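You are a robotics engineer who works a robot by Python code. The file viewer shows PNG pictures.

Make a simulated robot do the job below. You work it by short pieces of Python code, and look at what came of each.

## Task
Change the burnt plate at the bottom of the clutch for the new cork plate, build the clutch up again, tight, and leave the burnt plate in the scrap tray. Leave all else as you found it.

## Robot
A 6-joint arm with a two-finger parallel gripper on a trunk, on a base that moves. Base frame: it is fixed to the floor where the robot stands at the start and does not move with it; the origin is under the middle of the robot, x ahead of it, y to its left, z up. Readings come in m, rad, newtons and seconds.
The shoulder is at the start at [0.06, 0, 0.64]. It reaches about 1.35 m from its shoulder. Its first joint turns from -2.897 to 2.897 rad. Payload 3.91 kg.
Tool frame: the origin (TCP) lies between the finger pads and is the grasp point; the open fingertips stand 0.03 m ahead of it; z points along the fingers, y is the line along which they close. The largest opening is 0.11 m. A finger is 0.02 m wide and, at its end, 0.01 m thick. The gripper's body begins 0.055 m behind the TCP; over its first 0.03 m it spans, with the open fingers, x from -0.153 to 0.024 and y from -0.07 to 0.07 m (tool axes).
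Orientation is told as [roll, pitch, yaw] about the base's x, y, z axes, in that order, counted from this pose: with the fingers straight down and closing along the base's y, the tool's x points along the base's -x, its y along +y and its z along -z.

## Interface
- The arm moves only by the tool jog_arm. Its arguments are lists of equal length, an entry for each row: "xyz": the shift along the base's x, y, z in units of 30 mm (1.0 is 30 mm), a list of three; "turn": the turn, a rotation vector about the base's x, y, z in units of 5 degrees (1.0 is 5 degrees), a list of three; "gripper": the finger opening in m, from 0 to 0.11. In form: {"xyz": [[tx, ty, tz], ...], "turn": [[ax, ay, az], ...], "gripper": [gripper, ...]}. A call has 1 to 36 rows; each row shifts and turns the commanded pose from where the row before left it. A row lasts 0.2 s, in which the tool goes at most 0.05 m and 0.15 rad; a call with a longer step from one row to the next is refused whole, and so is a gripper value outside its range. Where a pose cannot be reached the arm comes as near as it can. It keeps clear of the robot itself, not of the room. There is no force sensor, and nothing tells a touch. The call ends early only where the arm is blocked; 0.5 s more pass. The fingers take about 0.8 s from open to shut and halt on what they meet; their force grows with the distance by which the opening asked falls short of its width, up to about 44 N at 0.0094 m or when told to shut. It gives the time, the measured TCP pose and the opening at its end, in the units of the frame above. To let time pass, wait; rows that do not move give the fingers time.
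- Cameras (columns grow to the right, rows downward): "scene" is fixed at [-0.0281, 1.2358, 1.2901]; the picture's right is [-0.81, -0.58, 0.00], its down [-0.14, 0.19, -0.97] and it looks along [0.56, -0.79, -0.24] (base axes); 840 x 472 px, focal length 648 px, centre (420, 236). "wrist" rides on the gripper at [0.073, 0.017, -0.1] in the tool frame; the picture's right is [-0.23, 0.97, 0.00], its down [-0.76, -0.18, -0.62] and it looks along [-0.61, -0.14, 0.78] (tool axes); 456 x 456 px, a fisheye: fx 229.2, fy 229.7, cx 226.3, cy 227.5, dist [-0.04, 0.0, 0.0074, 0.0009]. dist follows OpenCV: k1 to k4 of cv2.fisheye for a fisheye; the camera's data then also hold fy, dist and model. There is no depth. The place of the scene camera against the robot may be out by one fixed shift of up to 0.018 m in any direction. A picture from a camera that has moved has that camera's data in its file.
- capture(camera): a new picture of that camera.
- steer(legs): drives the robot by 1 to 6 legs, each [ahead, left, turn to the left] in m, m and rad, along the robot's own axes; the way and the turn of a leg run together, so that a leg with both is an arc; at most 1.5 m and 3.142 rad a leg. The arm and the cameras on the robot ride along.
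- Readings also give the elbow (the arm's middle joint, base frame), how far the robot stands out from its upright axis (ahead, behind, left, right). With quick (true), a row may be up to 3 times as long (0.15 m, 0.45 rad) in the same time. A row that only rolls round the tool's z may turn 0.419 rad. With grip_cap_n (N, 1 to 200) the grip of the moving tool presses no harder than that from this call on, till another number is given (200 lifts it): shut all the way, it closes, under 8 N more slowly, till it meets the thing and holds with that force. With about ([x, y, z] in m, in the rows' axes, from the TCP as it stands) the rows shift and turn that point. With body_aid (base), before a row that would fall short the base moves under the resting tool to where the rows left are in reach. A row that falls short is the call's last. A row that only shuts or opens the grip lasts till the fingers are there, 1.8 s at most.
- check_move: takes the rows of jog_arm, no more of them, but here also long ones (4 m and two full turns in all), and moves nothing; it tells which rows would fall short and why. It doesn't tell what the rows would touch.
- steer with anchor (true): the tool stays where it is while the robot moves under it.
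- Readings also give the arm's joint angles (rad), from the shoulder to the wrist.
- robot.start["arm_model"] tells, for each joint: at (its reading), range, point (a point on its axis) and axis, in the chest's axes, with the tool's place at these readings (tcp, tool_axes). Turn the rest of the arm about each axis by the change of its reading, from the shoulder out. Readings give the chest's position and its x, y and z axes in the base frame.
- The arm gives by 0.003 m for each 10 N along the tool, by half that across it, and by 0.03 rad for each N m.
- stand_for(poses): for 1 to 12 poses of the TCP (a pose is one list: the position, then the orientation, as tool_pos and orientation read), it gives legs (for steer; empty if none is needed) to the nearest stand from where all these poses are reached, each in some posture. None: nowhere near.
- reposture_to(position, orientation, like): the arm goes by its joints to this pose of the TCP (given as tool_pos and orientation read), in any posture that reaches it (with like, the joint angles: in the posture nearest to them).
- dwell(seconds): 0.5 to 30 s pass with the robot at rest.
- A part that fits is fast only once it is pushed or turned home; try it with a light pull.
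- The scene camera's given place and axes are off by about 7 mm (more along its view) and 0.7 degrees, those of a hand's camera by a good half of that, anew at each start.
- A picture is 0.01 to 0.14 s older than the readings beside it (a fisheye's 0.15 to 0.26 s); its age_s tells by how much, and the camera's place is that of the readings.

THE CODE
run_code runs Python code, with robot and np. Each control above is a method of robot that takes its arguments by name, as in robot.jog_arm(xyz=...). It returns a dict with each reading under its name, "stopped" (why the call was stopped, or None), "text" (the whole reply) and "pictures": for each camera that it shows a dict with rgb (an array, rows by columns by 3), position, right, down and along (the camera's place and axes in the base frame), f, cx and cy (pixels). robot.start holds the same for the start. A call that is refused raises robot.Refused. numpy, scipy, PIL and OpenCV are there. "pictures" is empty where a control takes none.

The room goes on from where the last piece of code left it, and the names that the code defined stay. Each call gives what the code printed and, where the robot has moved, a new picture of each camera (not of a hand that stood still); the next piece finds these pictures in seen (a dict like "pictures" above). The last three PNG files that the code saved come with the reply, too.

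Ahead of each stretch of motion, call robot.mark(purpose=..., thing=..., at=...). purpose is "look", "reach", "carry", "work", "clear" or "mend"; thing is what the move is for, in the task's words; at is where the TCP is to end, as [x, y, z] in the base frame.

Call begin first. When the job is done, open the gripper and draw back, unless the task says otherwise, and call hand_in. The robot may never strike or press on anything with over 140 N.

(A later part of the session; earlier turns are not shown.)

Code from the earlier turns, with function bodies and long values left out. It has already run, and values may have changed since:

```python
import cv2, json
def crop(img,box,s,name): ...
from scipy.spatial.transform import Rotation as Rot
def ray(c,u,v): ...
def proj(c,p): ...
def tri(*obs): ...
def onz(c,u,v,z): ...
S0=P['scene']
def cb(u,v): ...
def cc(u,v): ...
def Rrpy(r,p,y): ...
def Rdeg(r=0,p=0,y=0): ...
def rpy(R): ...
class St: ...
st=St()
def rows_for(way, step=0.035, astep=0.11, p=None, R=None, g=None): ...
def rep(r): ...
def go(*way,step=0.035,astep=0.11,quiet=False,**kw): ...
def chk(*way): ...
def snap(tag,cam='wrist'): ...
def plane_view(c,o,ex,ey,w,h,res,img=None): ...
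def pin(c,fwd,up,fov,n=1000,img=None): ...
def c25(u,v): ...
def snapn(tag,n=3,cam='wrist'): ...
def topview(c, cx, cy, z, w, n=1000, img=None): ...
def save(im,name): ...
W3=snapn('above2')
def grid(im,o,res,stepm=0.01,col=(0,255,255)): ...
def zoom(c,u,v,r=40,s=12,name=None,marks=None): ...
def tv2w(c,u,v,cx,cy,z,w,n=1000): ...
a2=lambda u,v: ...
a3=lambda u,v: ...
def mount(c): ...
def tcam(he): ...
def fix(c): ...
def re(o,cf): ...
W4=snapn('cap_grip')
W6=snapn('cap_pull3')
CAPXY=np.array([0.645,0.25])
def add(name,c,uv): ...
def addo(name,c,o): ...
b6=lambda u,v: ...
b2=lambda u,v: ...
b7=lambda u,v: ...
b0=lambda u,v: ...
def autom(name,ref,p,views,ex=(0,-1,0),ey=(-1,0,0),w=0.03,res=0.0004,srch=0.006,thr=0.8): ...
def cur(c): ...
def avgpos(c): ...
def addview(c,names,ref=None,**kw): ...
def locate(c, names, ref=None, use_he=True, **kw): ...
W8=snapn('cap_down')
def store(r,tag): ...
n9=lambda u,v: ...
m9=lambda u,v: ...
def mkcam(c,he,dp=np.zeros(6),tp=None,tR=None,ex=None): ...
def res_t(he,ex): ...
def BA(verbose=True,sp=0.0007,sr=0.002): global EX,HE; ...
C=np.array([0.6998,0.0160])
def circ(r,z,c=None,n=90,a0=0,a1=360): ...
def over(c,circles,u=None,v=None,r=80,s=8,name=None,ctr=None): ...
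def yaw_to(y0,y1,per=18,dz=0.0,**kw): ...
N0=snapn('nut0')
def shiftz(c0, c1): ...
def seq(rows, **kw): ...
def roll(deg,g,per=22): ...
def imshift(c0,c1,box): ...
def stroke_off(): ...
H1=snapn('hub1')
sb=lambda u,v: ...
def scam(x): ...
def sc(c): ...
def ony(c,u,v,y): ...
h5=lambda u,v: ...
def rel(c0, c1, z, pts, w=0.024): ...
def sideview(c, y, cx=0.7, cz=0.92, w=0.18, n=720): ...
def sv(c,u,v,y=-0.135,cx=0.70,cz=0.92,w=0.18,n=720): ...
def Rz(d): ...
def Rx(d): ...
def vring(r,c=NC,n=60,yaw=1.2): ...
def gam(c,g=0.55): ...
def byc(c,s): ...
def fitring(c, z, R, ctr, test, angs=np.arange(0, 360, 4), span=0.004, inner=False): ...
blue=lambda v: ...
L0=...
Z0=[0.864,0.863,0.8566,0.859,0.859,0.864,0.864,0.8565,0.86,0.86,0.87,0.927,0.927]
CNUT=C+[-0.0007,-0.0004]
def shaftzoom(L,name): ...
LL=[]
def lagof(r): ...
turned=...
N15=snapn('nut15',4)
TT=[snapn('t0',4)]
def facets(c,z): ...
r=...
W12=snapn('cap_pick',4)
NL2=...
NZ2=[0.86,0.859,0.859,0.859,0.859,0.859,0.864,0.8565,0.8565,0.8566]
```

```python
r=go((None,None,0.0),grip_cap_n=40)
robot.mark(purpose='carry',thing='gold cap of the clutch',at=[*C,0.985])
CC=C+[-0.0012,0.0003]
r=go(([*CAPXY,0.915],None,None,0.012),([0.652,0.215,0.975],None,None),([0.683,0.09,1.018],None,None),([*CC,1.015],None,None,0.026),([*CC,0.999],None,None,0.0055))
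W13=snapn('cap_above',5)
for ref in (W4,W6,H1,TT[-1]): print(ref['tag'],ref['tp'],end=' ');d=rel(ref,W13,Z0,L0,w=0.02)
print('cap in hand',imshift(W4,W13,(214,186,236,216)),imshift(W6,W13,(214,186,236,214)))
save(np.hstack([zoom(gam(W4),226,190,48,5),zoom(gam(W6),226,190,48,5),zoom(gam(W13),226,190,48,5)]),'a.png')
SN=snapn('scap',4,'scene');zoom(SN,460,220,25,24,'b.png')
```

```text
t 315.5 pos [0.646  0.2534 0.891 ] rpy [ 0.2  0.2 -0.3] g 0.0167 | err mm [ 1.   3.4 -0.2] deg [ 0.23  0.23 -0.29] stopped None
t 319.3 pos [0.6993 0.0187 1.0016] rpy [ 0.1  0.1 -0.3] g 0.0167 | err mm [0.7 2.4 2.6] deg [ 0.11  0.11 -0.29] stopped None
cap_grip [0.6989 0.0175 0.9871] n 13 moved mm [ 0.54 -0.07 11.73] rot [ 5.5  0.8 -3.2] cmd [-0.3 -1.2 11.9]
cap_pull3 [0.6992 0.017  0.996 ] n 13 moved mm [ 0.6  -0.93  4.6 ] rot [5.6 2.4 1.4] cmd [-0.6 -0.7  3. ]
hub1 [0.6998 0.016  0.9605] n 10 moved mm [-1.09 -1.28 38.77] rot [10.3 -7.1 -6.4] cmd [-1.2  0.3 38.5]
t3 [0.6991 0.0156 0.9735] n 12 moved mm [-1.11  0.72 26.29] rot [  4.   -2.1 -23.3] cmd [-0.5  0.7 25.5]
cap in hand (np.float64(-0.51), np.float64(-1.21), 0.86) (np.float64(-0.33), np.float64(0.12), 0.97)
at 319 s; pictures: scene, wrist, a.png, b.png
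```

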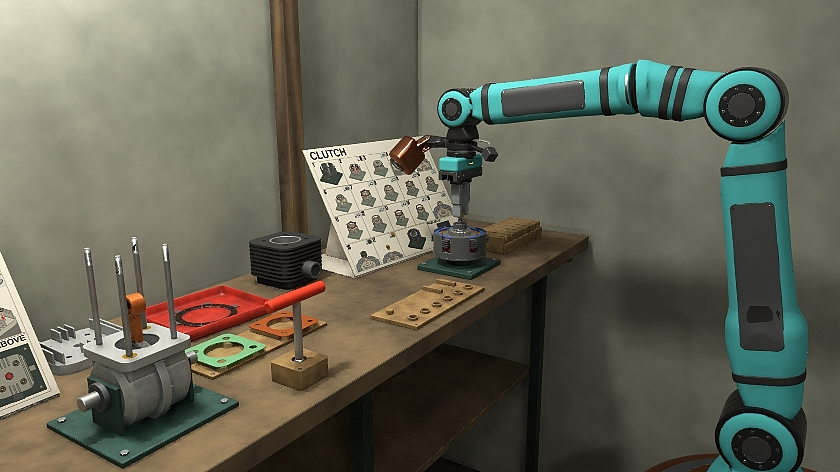

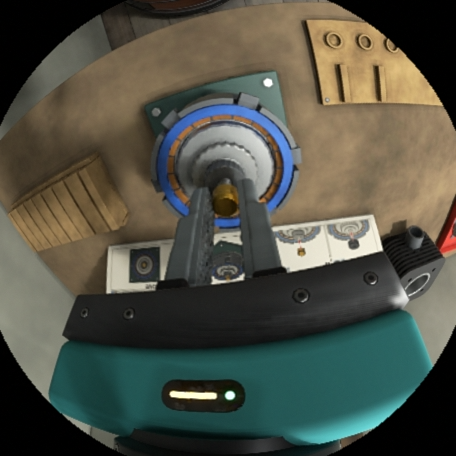

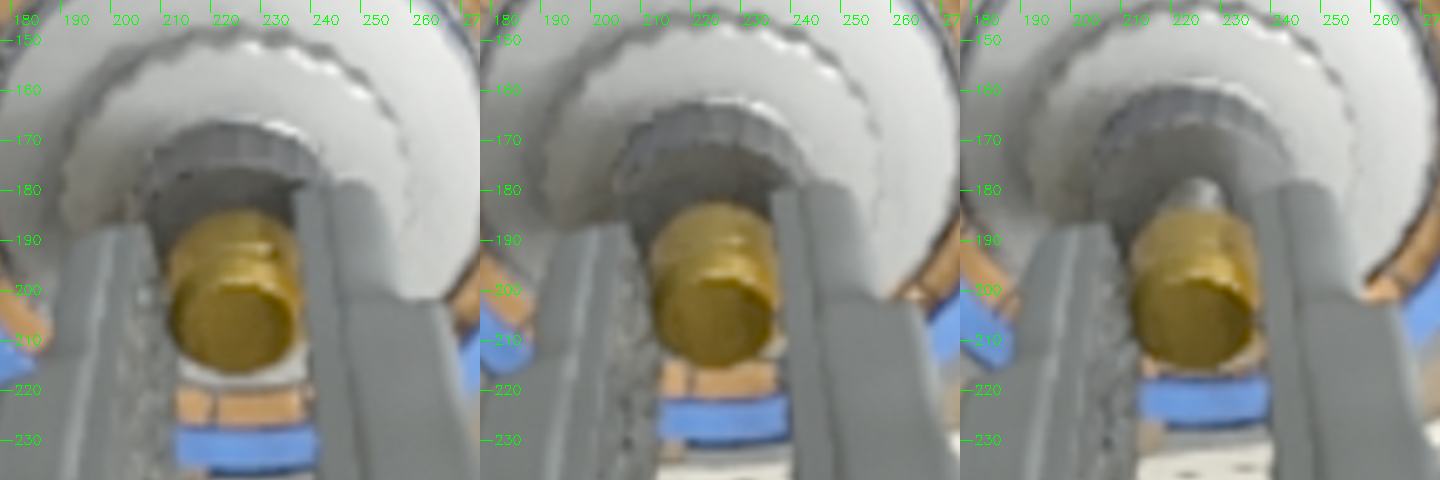

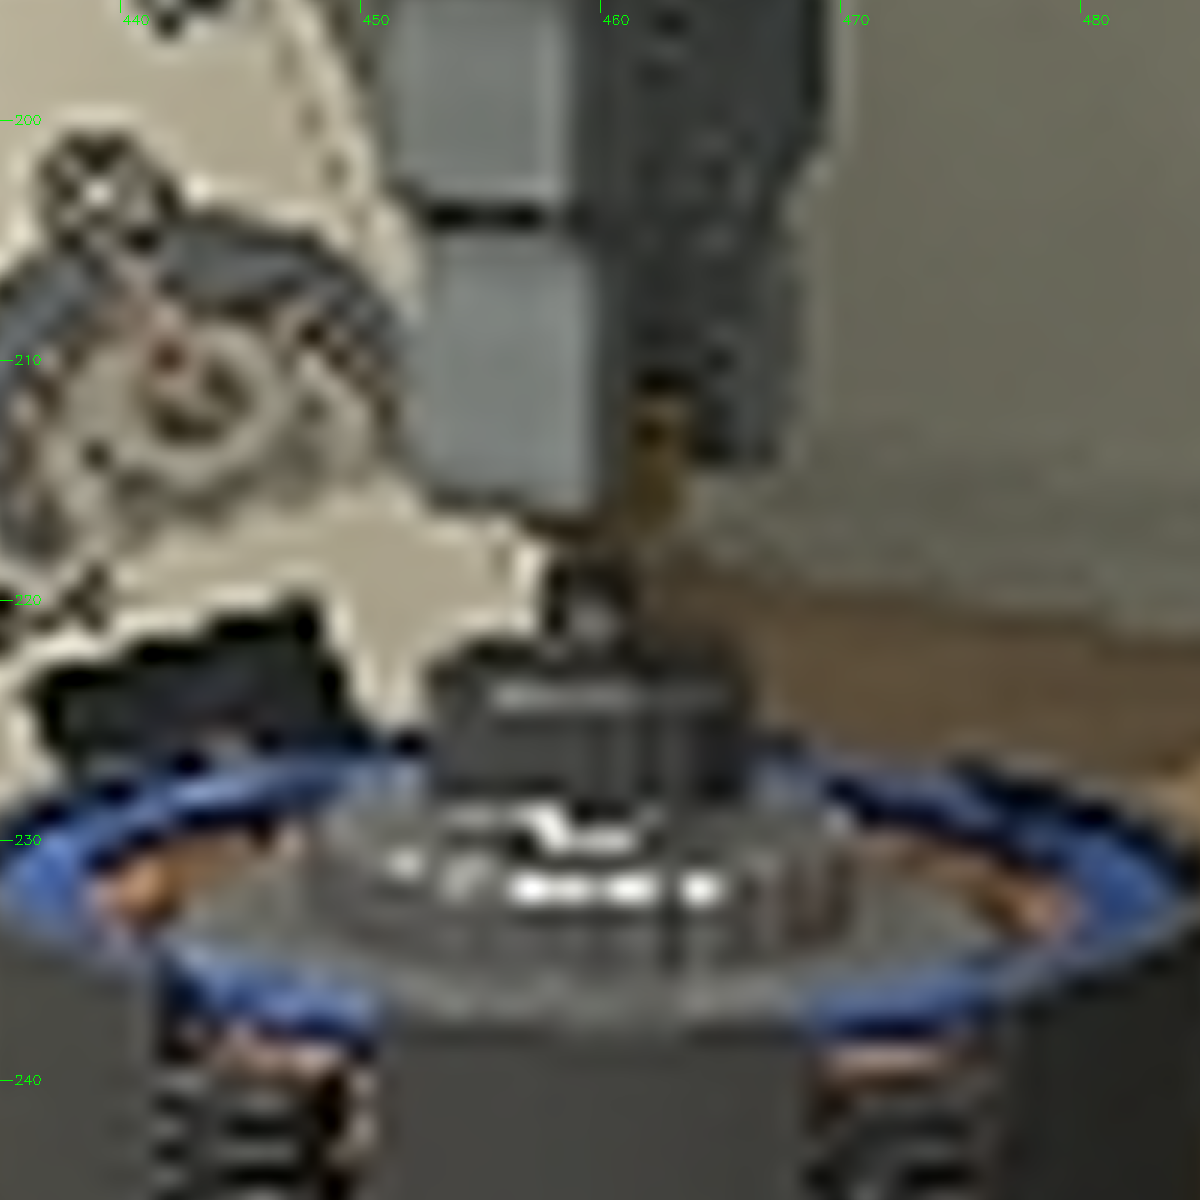

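```python
print(st.p, st.g)
r=robot.capture(camera='wrist')
print(r['text'])
c=r['pictures']['wrist']
from PIL import Image
Image.fromarray(c['rgb']).resize((912,912),Image.LANCZOS).save('now.png')
```

```text
[0.6986 0.0163 0.999 ] 0.0
(*way, step=0.035, astep=0.11, quiet=False, **kw)
taken
at 319 s; pictures: now.png
```

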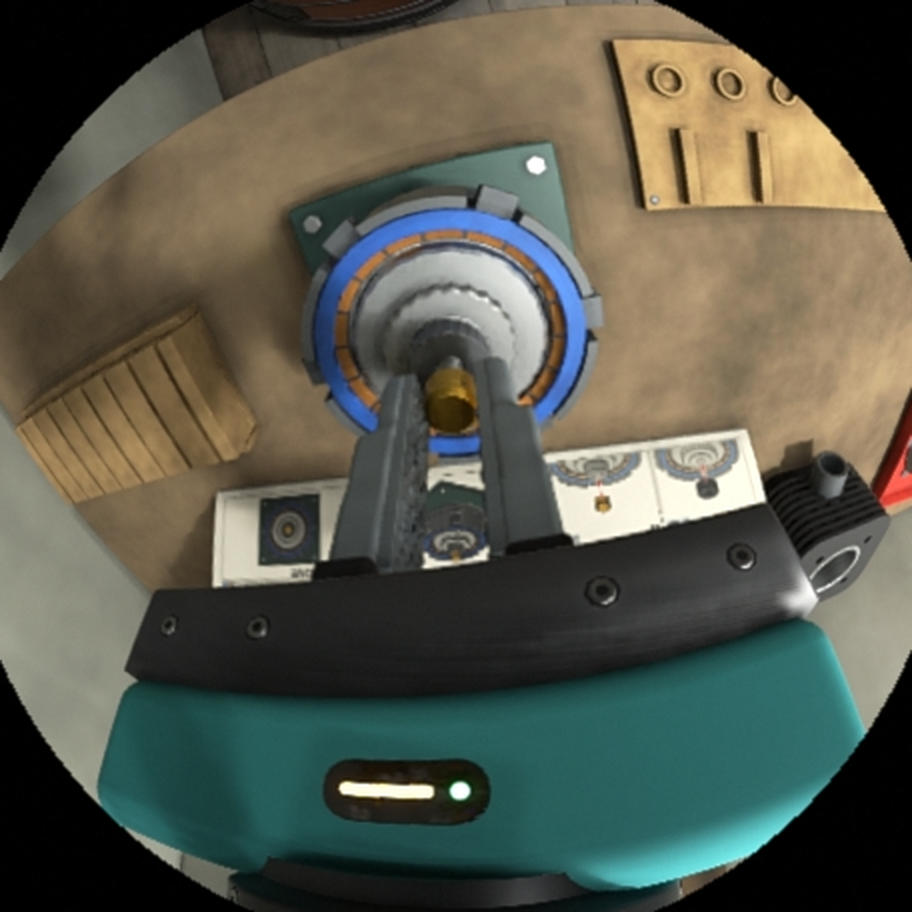

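```python
CC=np.array([0.6985,0.0165])
robot.mark(purpose='carry',thing='gold cap of the clutch',at=[CC[0],CC[1],0.988])
r=go(([*CC,0.990],None,None,0.002))
W14=snapn('W14',4)
print(type(W14))
```

```text
t 320.6 pos [0.6992 0.0195 0.9917] rpy [ 0.   0.2 -0.3] g 0.0167 | err mm [0.7 3.  1.7] deg [ 0.    0.17 -0.34] stopped None
<class 'dict'>
at 321 s; pictures: scene, wrist
```

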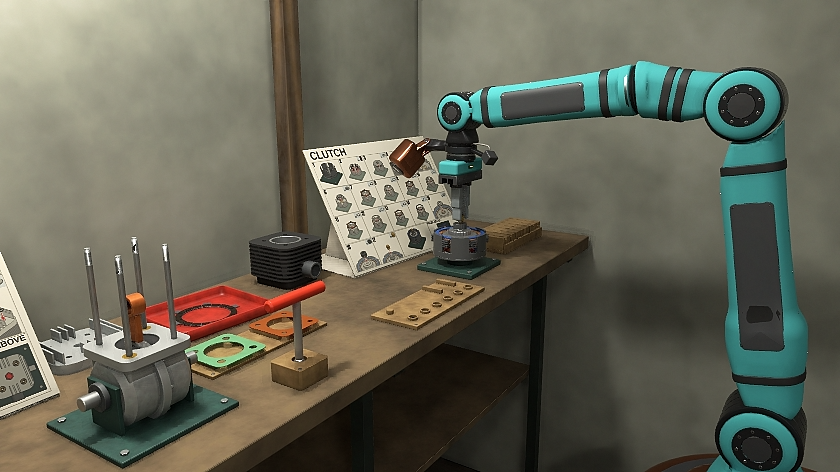

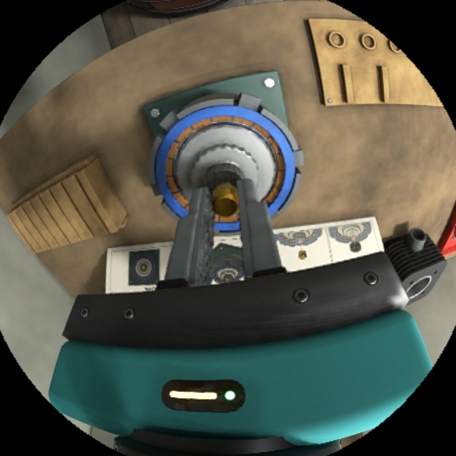

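```python
def crop(c,u=226,v=185,r=45,s=10):
    im=np.asarray(c['rgb']).astype(np.float32)
    im=255*(im/255)**0.6
    return np.asarray(Image.fromarray(im.clip(0,255).astype(np.uint8)).crop((u-r,v-r,u+r,v+r)).resize((2*r*s//2,2*r*s//2),Image.BICUBIC))
Image.fromarray(np.hstack([crop(W4),crop(W14),crop(W13)])).save('cmp.png')
print(W4['position'],W14['position'])
```

```text
[0.6256 0.0349 1.0886] [0.6259 0.0356 1.0933]
at 321 s; pictures: cmp.png
```

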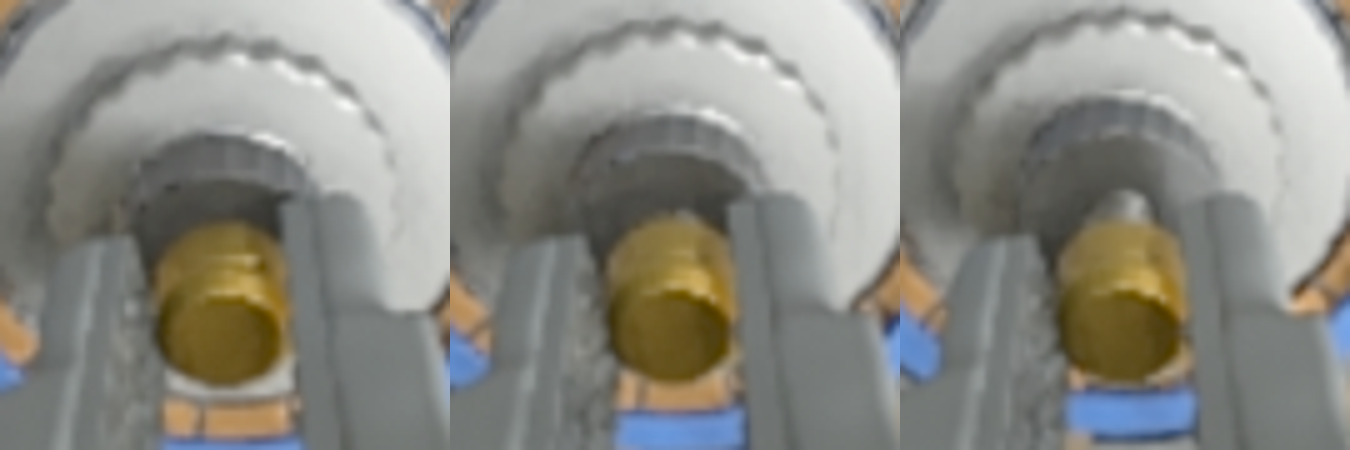

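```python
robot.mark(purpose='work',thing='gold cap of the clutch',at=[CC[0],CC[1],0.986])
r=go(([*CC,0.980],None,None,0.002))
W15=snapn('W15',4)
Image.fromarray(np.hstack([crop(W4),crop(W15),crop(W14)])).save('cmp.png')
print(W4['position'],W15['position'])
```

```text
t 321.8 pos [0.699  0.0181 0.9868] rpy [ 0.1  0.1 -0.3] g 0.0167 | err mm [0.5 1.6 6.8] deg [ 0.06  0.06 -0.34] stopped None
[0.6256 0.0349 1.0886] [0.6265 0.0363 1.0887]
at 322 s; pictures: scene, wrist, cmp.png
```

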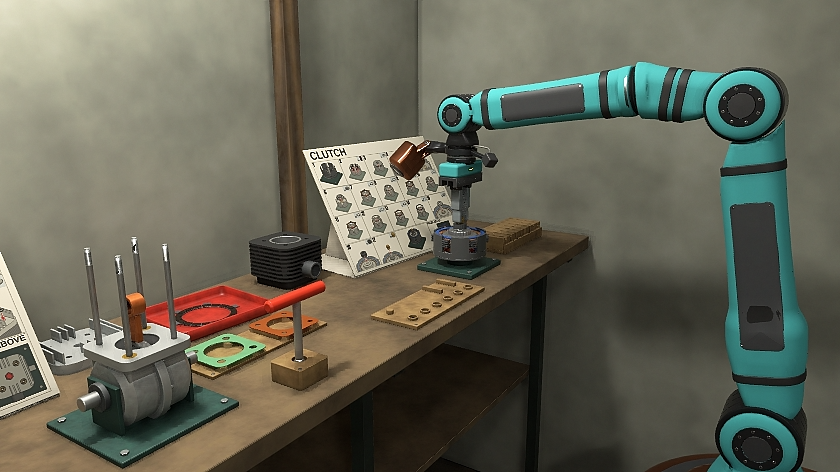

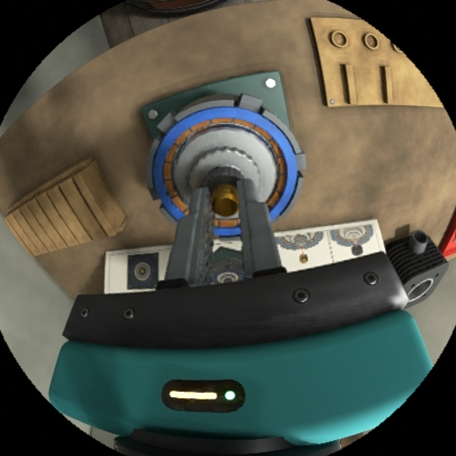

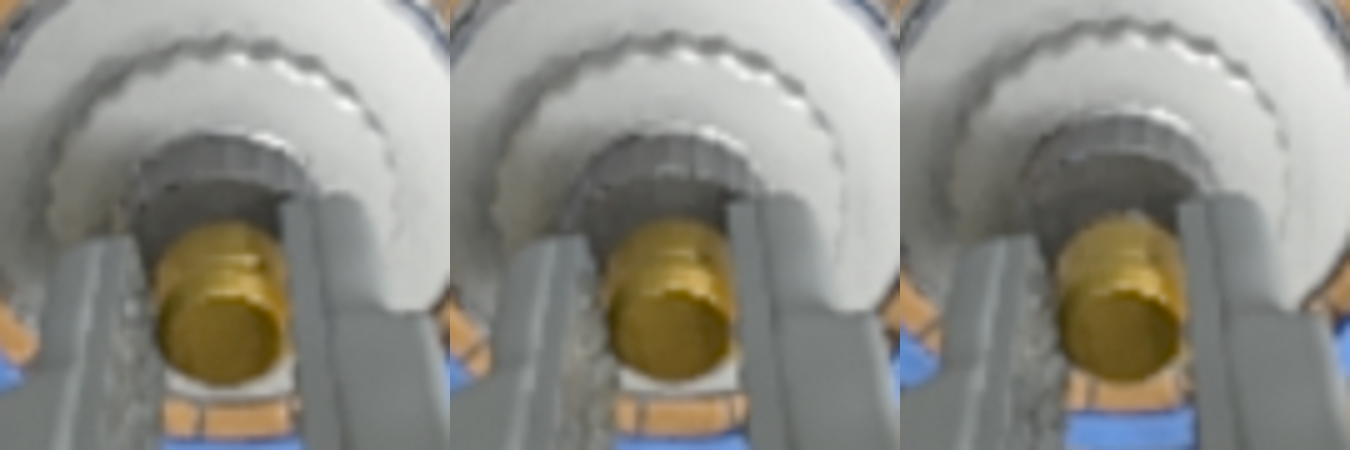

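```python
s=rel(W4,W15,Z0,L0,w=0.02)
print(imshift(W4,W15,(212,183,240,218)))
print(imshift(W4,W15,(205,160,245,180)))
```

```text
n 10 moved mm [ 0.7  -0.49 -0.28] rot [ 6.7  0.6 -3.3] cmd [-0.4 -1.  -7.1]
(np.float64(-0.32), np.float64(-0.96), 0.96)
(np.float64(-1.31), np.float64(-0.76), 0.99)
at 322 s; pictures: none, as the robot has not moved
```

```python
robot.mark(purpose='work',thing='gold cap of the clutch (light pull to try it)',at=[CC[0],CC[1],0.987])
r=go(([*CC,0.9900],None,None,0.003))
W16=snapn('W16',4)
s=rel(W4,W16,Z0,L0,w=0.02)
s=rel(W15,W16,Z0,L0,w=0.02)
print(imshift(W15,W16,(212,183,240,218)))
Image.fromarray(np.hstack([crop(W4),crop(W16),crop(W14)])).save('cmp.png')
```

```text
t 322.8 pos [0.6988 0.0176 0.9872] rpy [ 0.   0.3 -0.3] g 0.0167 | err mm [ 0.3  1.1 -2.8] deg [ 0.    0.29 -0.34] stopped None
n 13 moved mm [ 0.3  -0.58  0.19] rot [ 4.   0.5 -4.4] cmd [-0.4 -1.   2.9]
n 10 moved mm [-0.35 -0.17  0.75] rot [-1.3 -0.5 -0.4] cmd [ 0.  0. 10.]
(np.float64(0.02), np.float64(-0.02), 0.99)
at 323 s; pictures: scene, wrist, cmp.png
```

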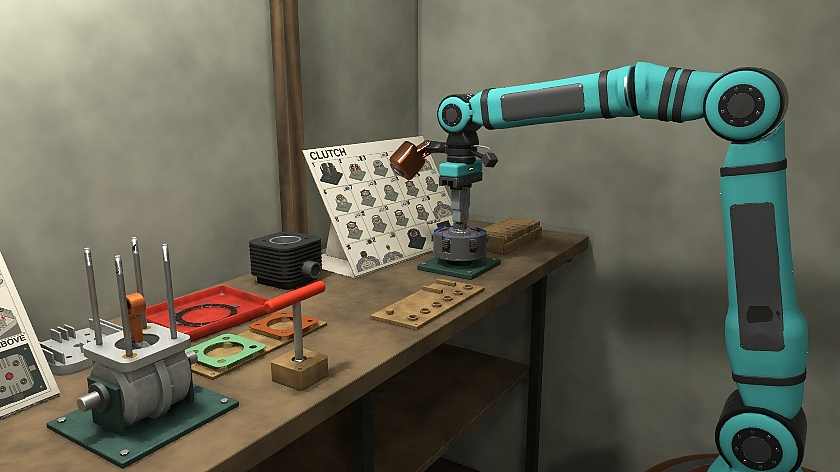

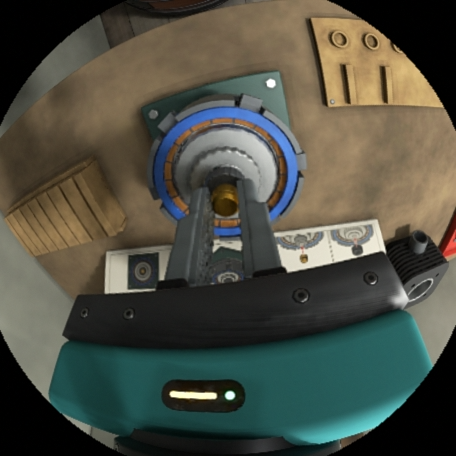

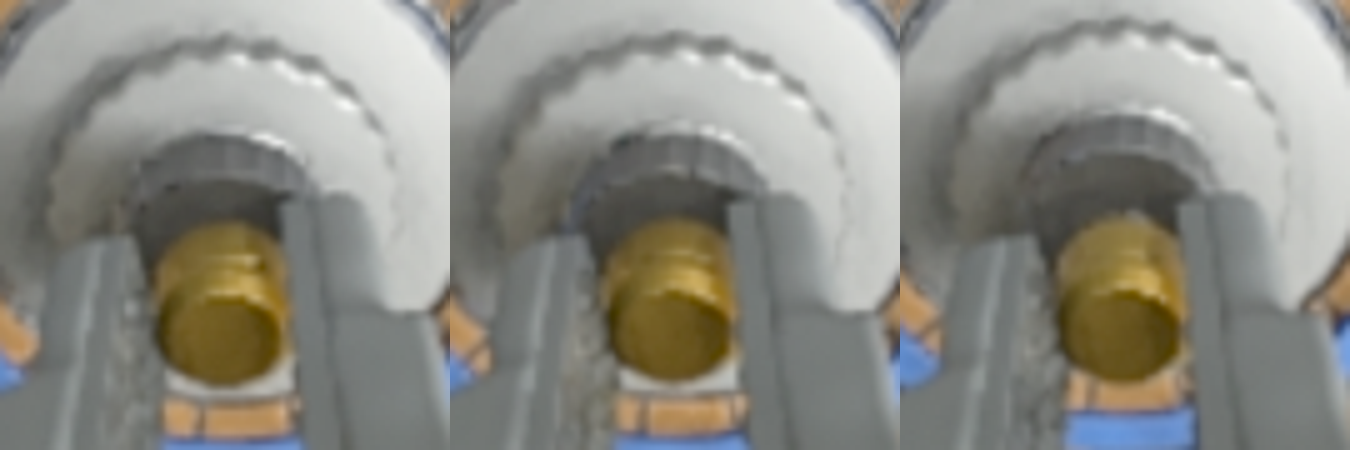

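```python
robot.mark(purpose='clear',thing='gold cap of the clutch',at=[0.66,0.016,1.09])
r=go(([*CC,0.987],None,None,0.003))
r=go((None,None,0.05))
print(r['text'][:600])
r=go(([*CC,1.0],None,None,0.013))
W17=snapn('W17',4)
Image.fromarray(np.hstack([crop(W3,r=90,s=7),crop(W17,r=90,s=7)])).save('cmp.png')
```

```text
t 323.3 pos [0.6988 0.0176 0.9872] rpy [ 0.1  0.2 -0.3] g 0.0167 | err mm [0.3 1.1 0.2] deg [ 0.06  0.17 -0.34] stopped None
t 324.1 pos [0.7005 0.0197 0.9882] rpy [ 0.   0.3 -0.3] g 0.0499 | err mm [2.  3.2 1.2] deg [ 0.    0.29 -0.34] stopped None
clock: 324.1
tool_pos: [0.7005, 0.0197, 0.9882]
orientation: [0.0, 0.005, -0.006]
gripper_width: 0.0499
joint angles: [-0.03, 0.072, 0.0, 1.642, 0.0, 1.428, 0.035]
elbow: [0.1465, 0.0023, 1.2291]
joints allow a turn about the tool's z of: [2.967, -2.967]
robot x, y, heading: [0.0001, 0.0025, 0.003]
stands out: [0.855, 0.305, 0.305, 0.305]
chest position: [0.0612, 0.0003, 0.6399]
chest axes: [[1.0, 0.0003, -0.0034], [-0.0003, 1.0, -0.0001], [0.0034, 0.0001, 1.0]]
t 324.8 pos [0.6981 0.0177 1.0011] rpy [ 0.   0.3 -0.3] g 0.0499 | err mm [-0.4  1.2  1.1] deg [ 0.    0.29 -0.34] stopped None
at 325 s; pictures: scene, wrist, cmp.png
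```

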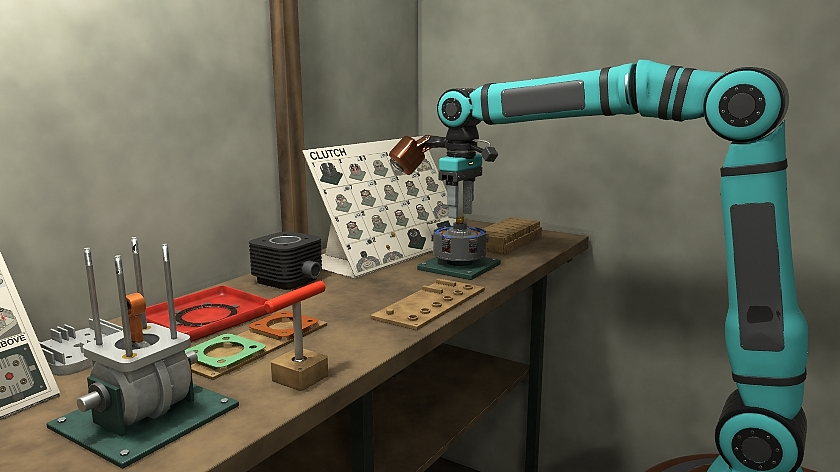

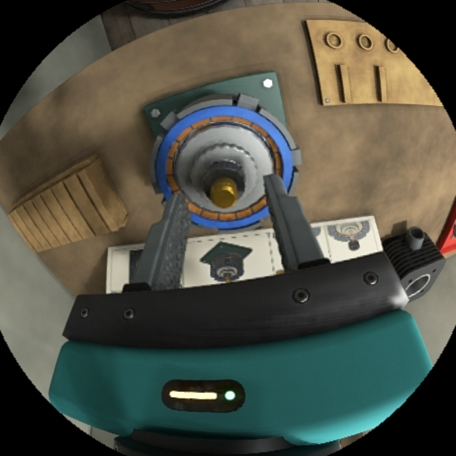

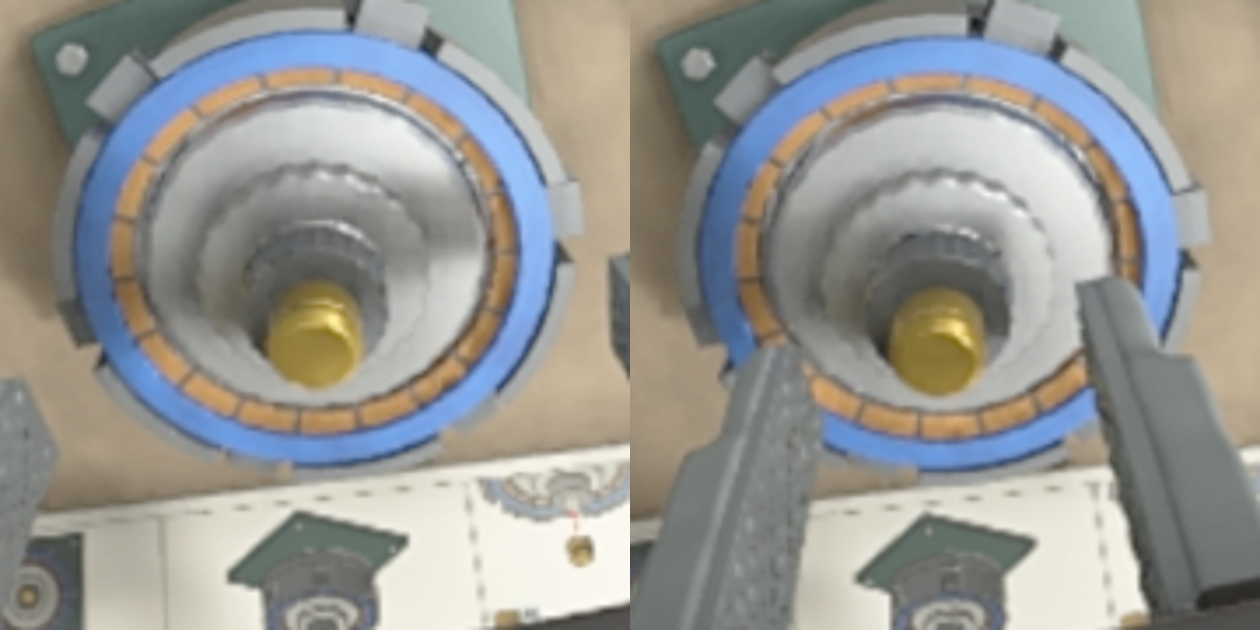

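```python
robot.mark(purpose='clear',thing='clutch',at=[0.58,0.016,1.12])
r=go(([0.69,0.0165,1.05],None,0.08),([0.58,0.016,1.12],None,0.08))
SE=snapn('SE',6,cam='scene')
WE=snapn('WE',3)
def cs(c,u,v,rx,ry,s):
    im=np.asarray(c['rgb']).astype(np.float32); im=255*(im/255)**0.75
    return np.asarray(Image.fromarray(im.clip(0,255).astype(np.uint8)).crop((u-rx,v-ry,u+rx,v+ry)).resize((2*rx*s,2*ry*s),Image.BICUBIC))
Image.fromarray(np.hstack([cs(S0,460,242,48,42,7),cs(SE,460,242,48,42,7)])).save('cmp.png')
Image.fromarray(np.vstack([cs(S0,300,310,300,162,2),cs(SE,300,310,300,162,2)])).save('cmp2.png')
```

```text
t 326.7 pos [0.5814 0.0177 1.1193] rpy [ 0.   0.3 -0.3] g 0.0798 | err mm [ 1.4  1.7 -0.7] deg [ 0.    0.29 -0.34] stopped None
at 327 s; pictures: scene, wrist, cmp.png, cmp2.png
```

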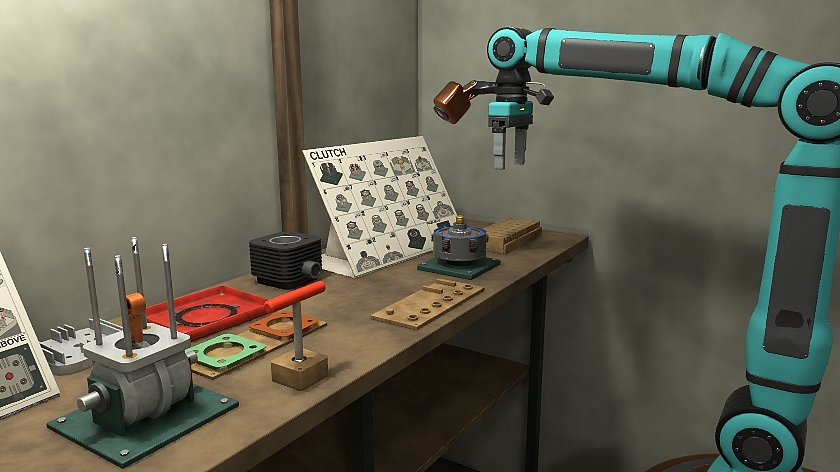

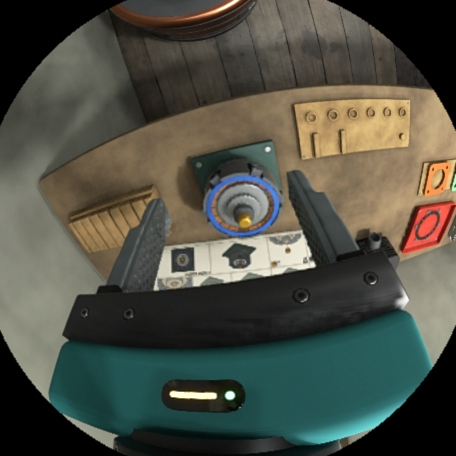

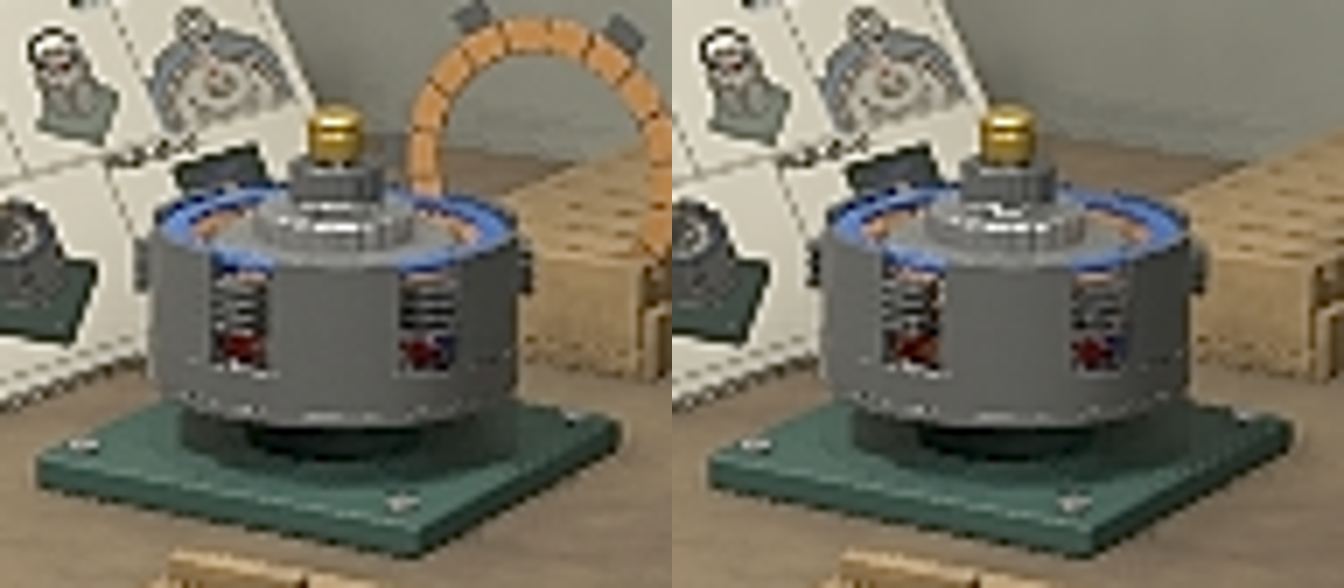

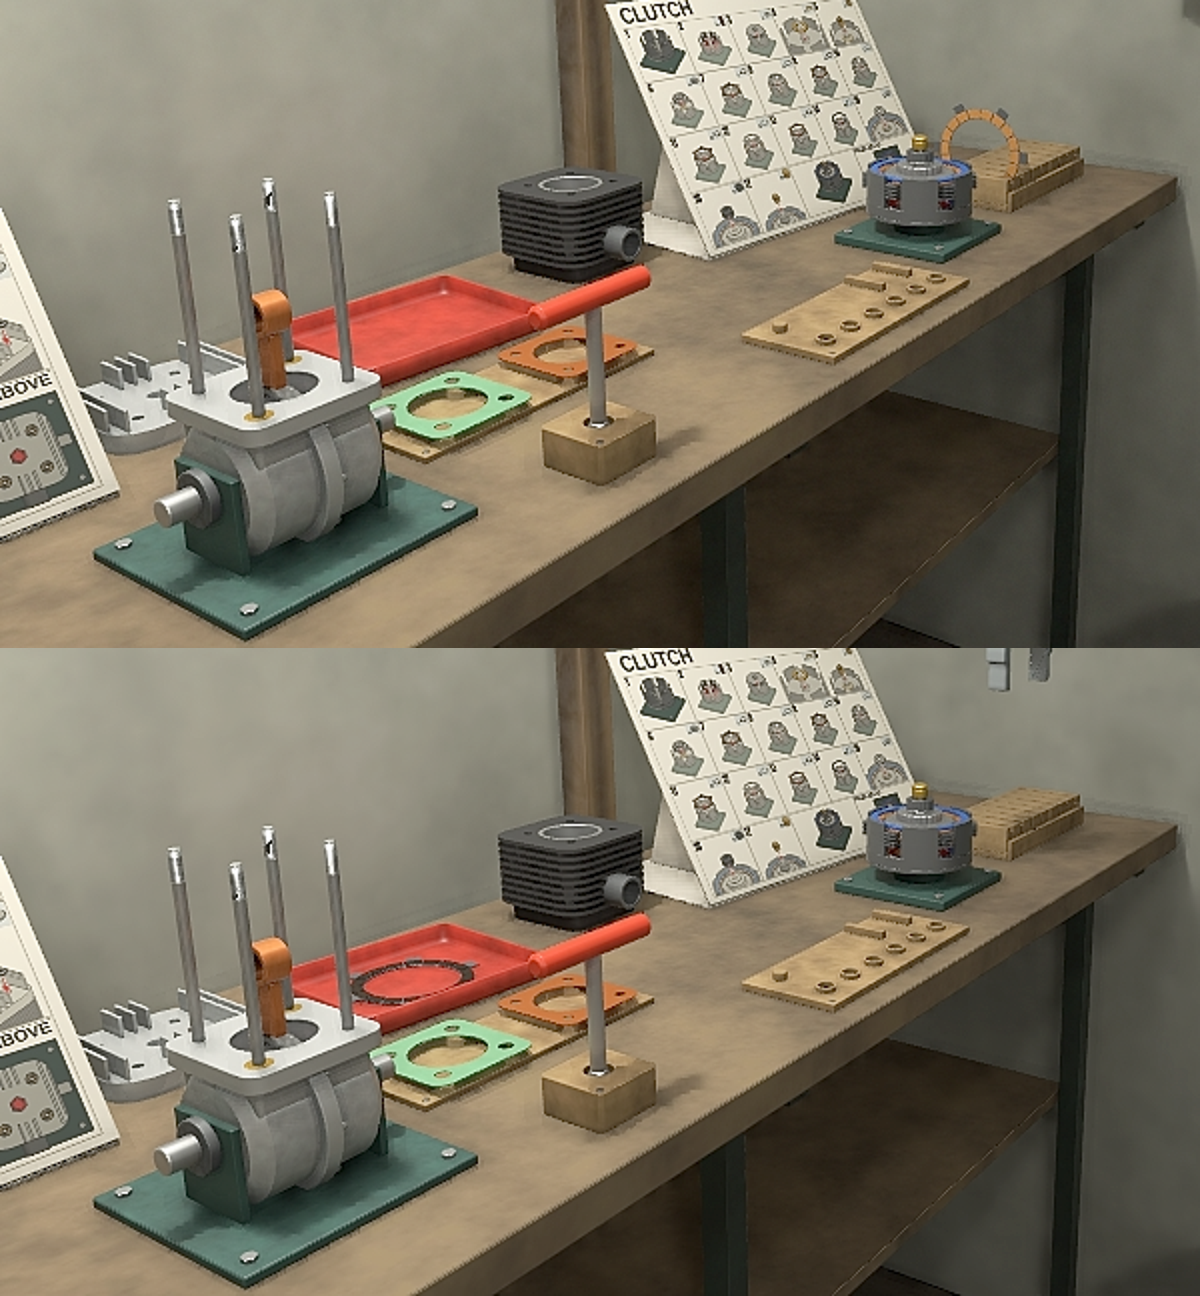

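```python
for n,b in dict(cap=(454,213,466,224),nut=(452,221,468,231),hub=(447,227,473,238),ringL=(433,225,450,240),ringR=(470,226,487,240),slots=(440,236,480,254),base=(416,255,500,280)).items():
    print(n,imshift(S0,SE,b))
a=cv2.GaussianBlur(S0['rgb'].astype(np.float32),(0,0),1);b=cv2.GaussianBlur(SE['rgb'].astype(np.float32),(0,0),1)
d=np.abs(a/a[:, :400].mean()-b/b[:, :400].mean()).max(2)*a[:, :400].mean()
Image.fromarray((d*5).clip(0,255).astype(np.uint8)).resize((1260,708)).save('diff.png')
```

```text
cap (np.float64(-0.02), np.float64(-0.03), 0.99)
nut (np.float64(-0.24), np.float64(0.05), 0.76)
hub (np.float64(-0.1), np.float64(0.02), 0.79)
ringL (np.float64(-0.03), np.float64(-0.05), 0.96)
ringR (np.float64(-0.03), np.float64(0.01), 0.93)
slots (np.float64(-0.1), np.float64(-0.04), 0.91)
base (np.float64(0.01), np.float64(0.02), 0.99)
at 327 s; pictures: diff.png
```

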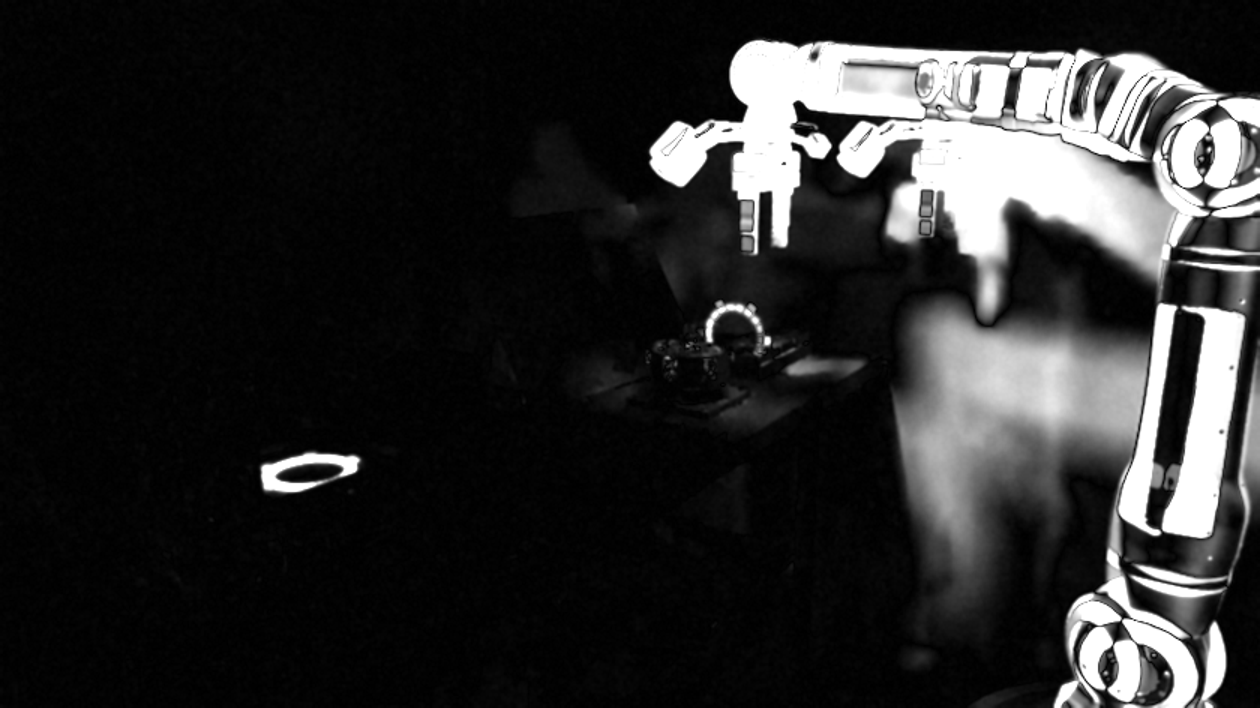

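Request:
hand_in()

```text
Handed in.
```

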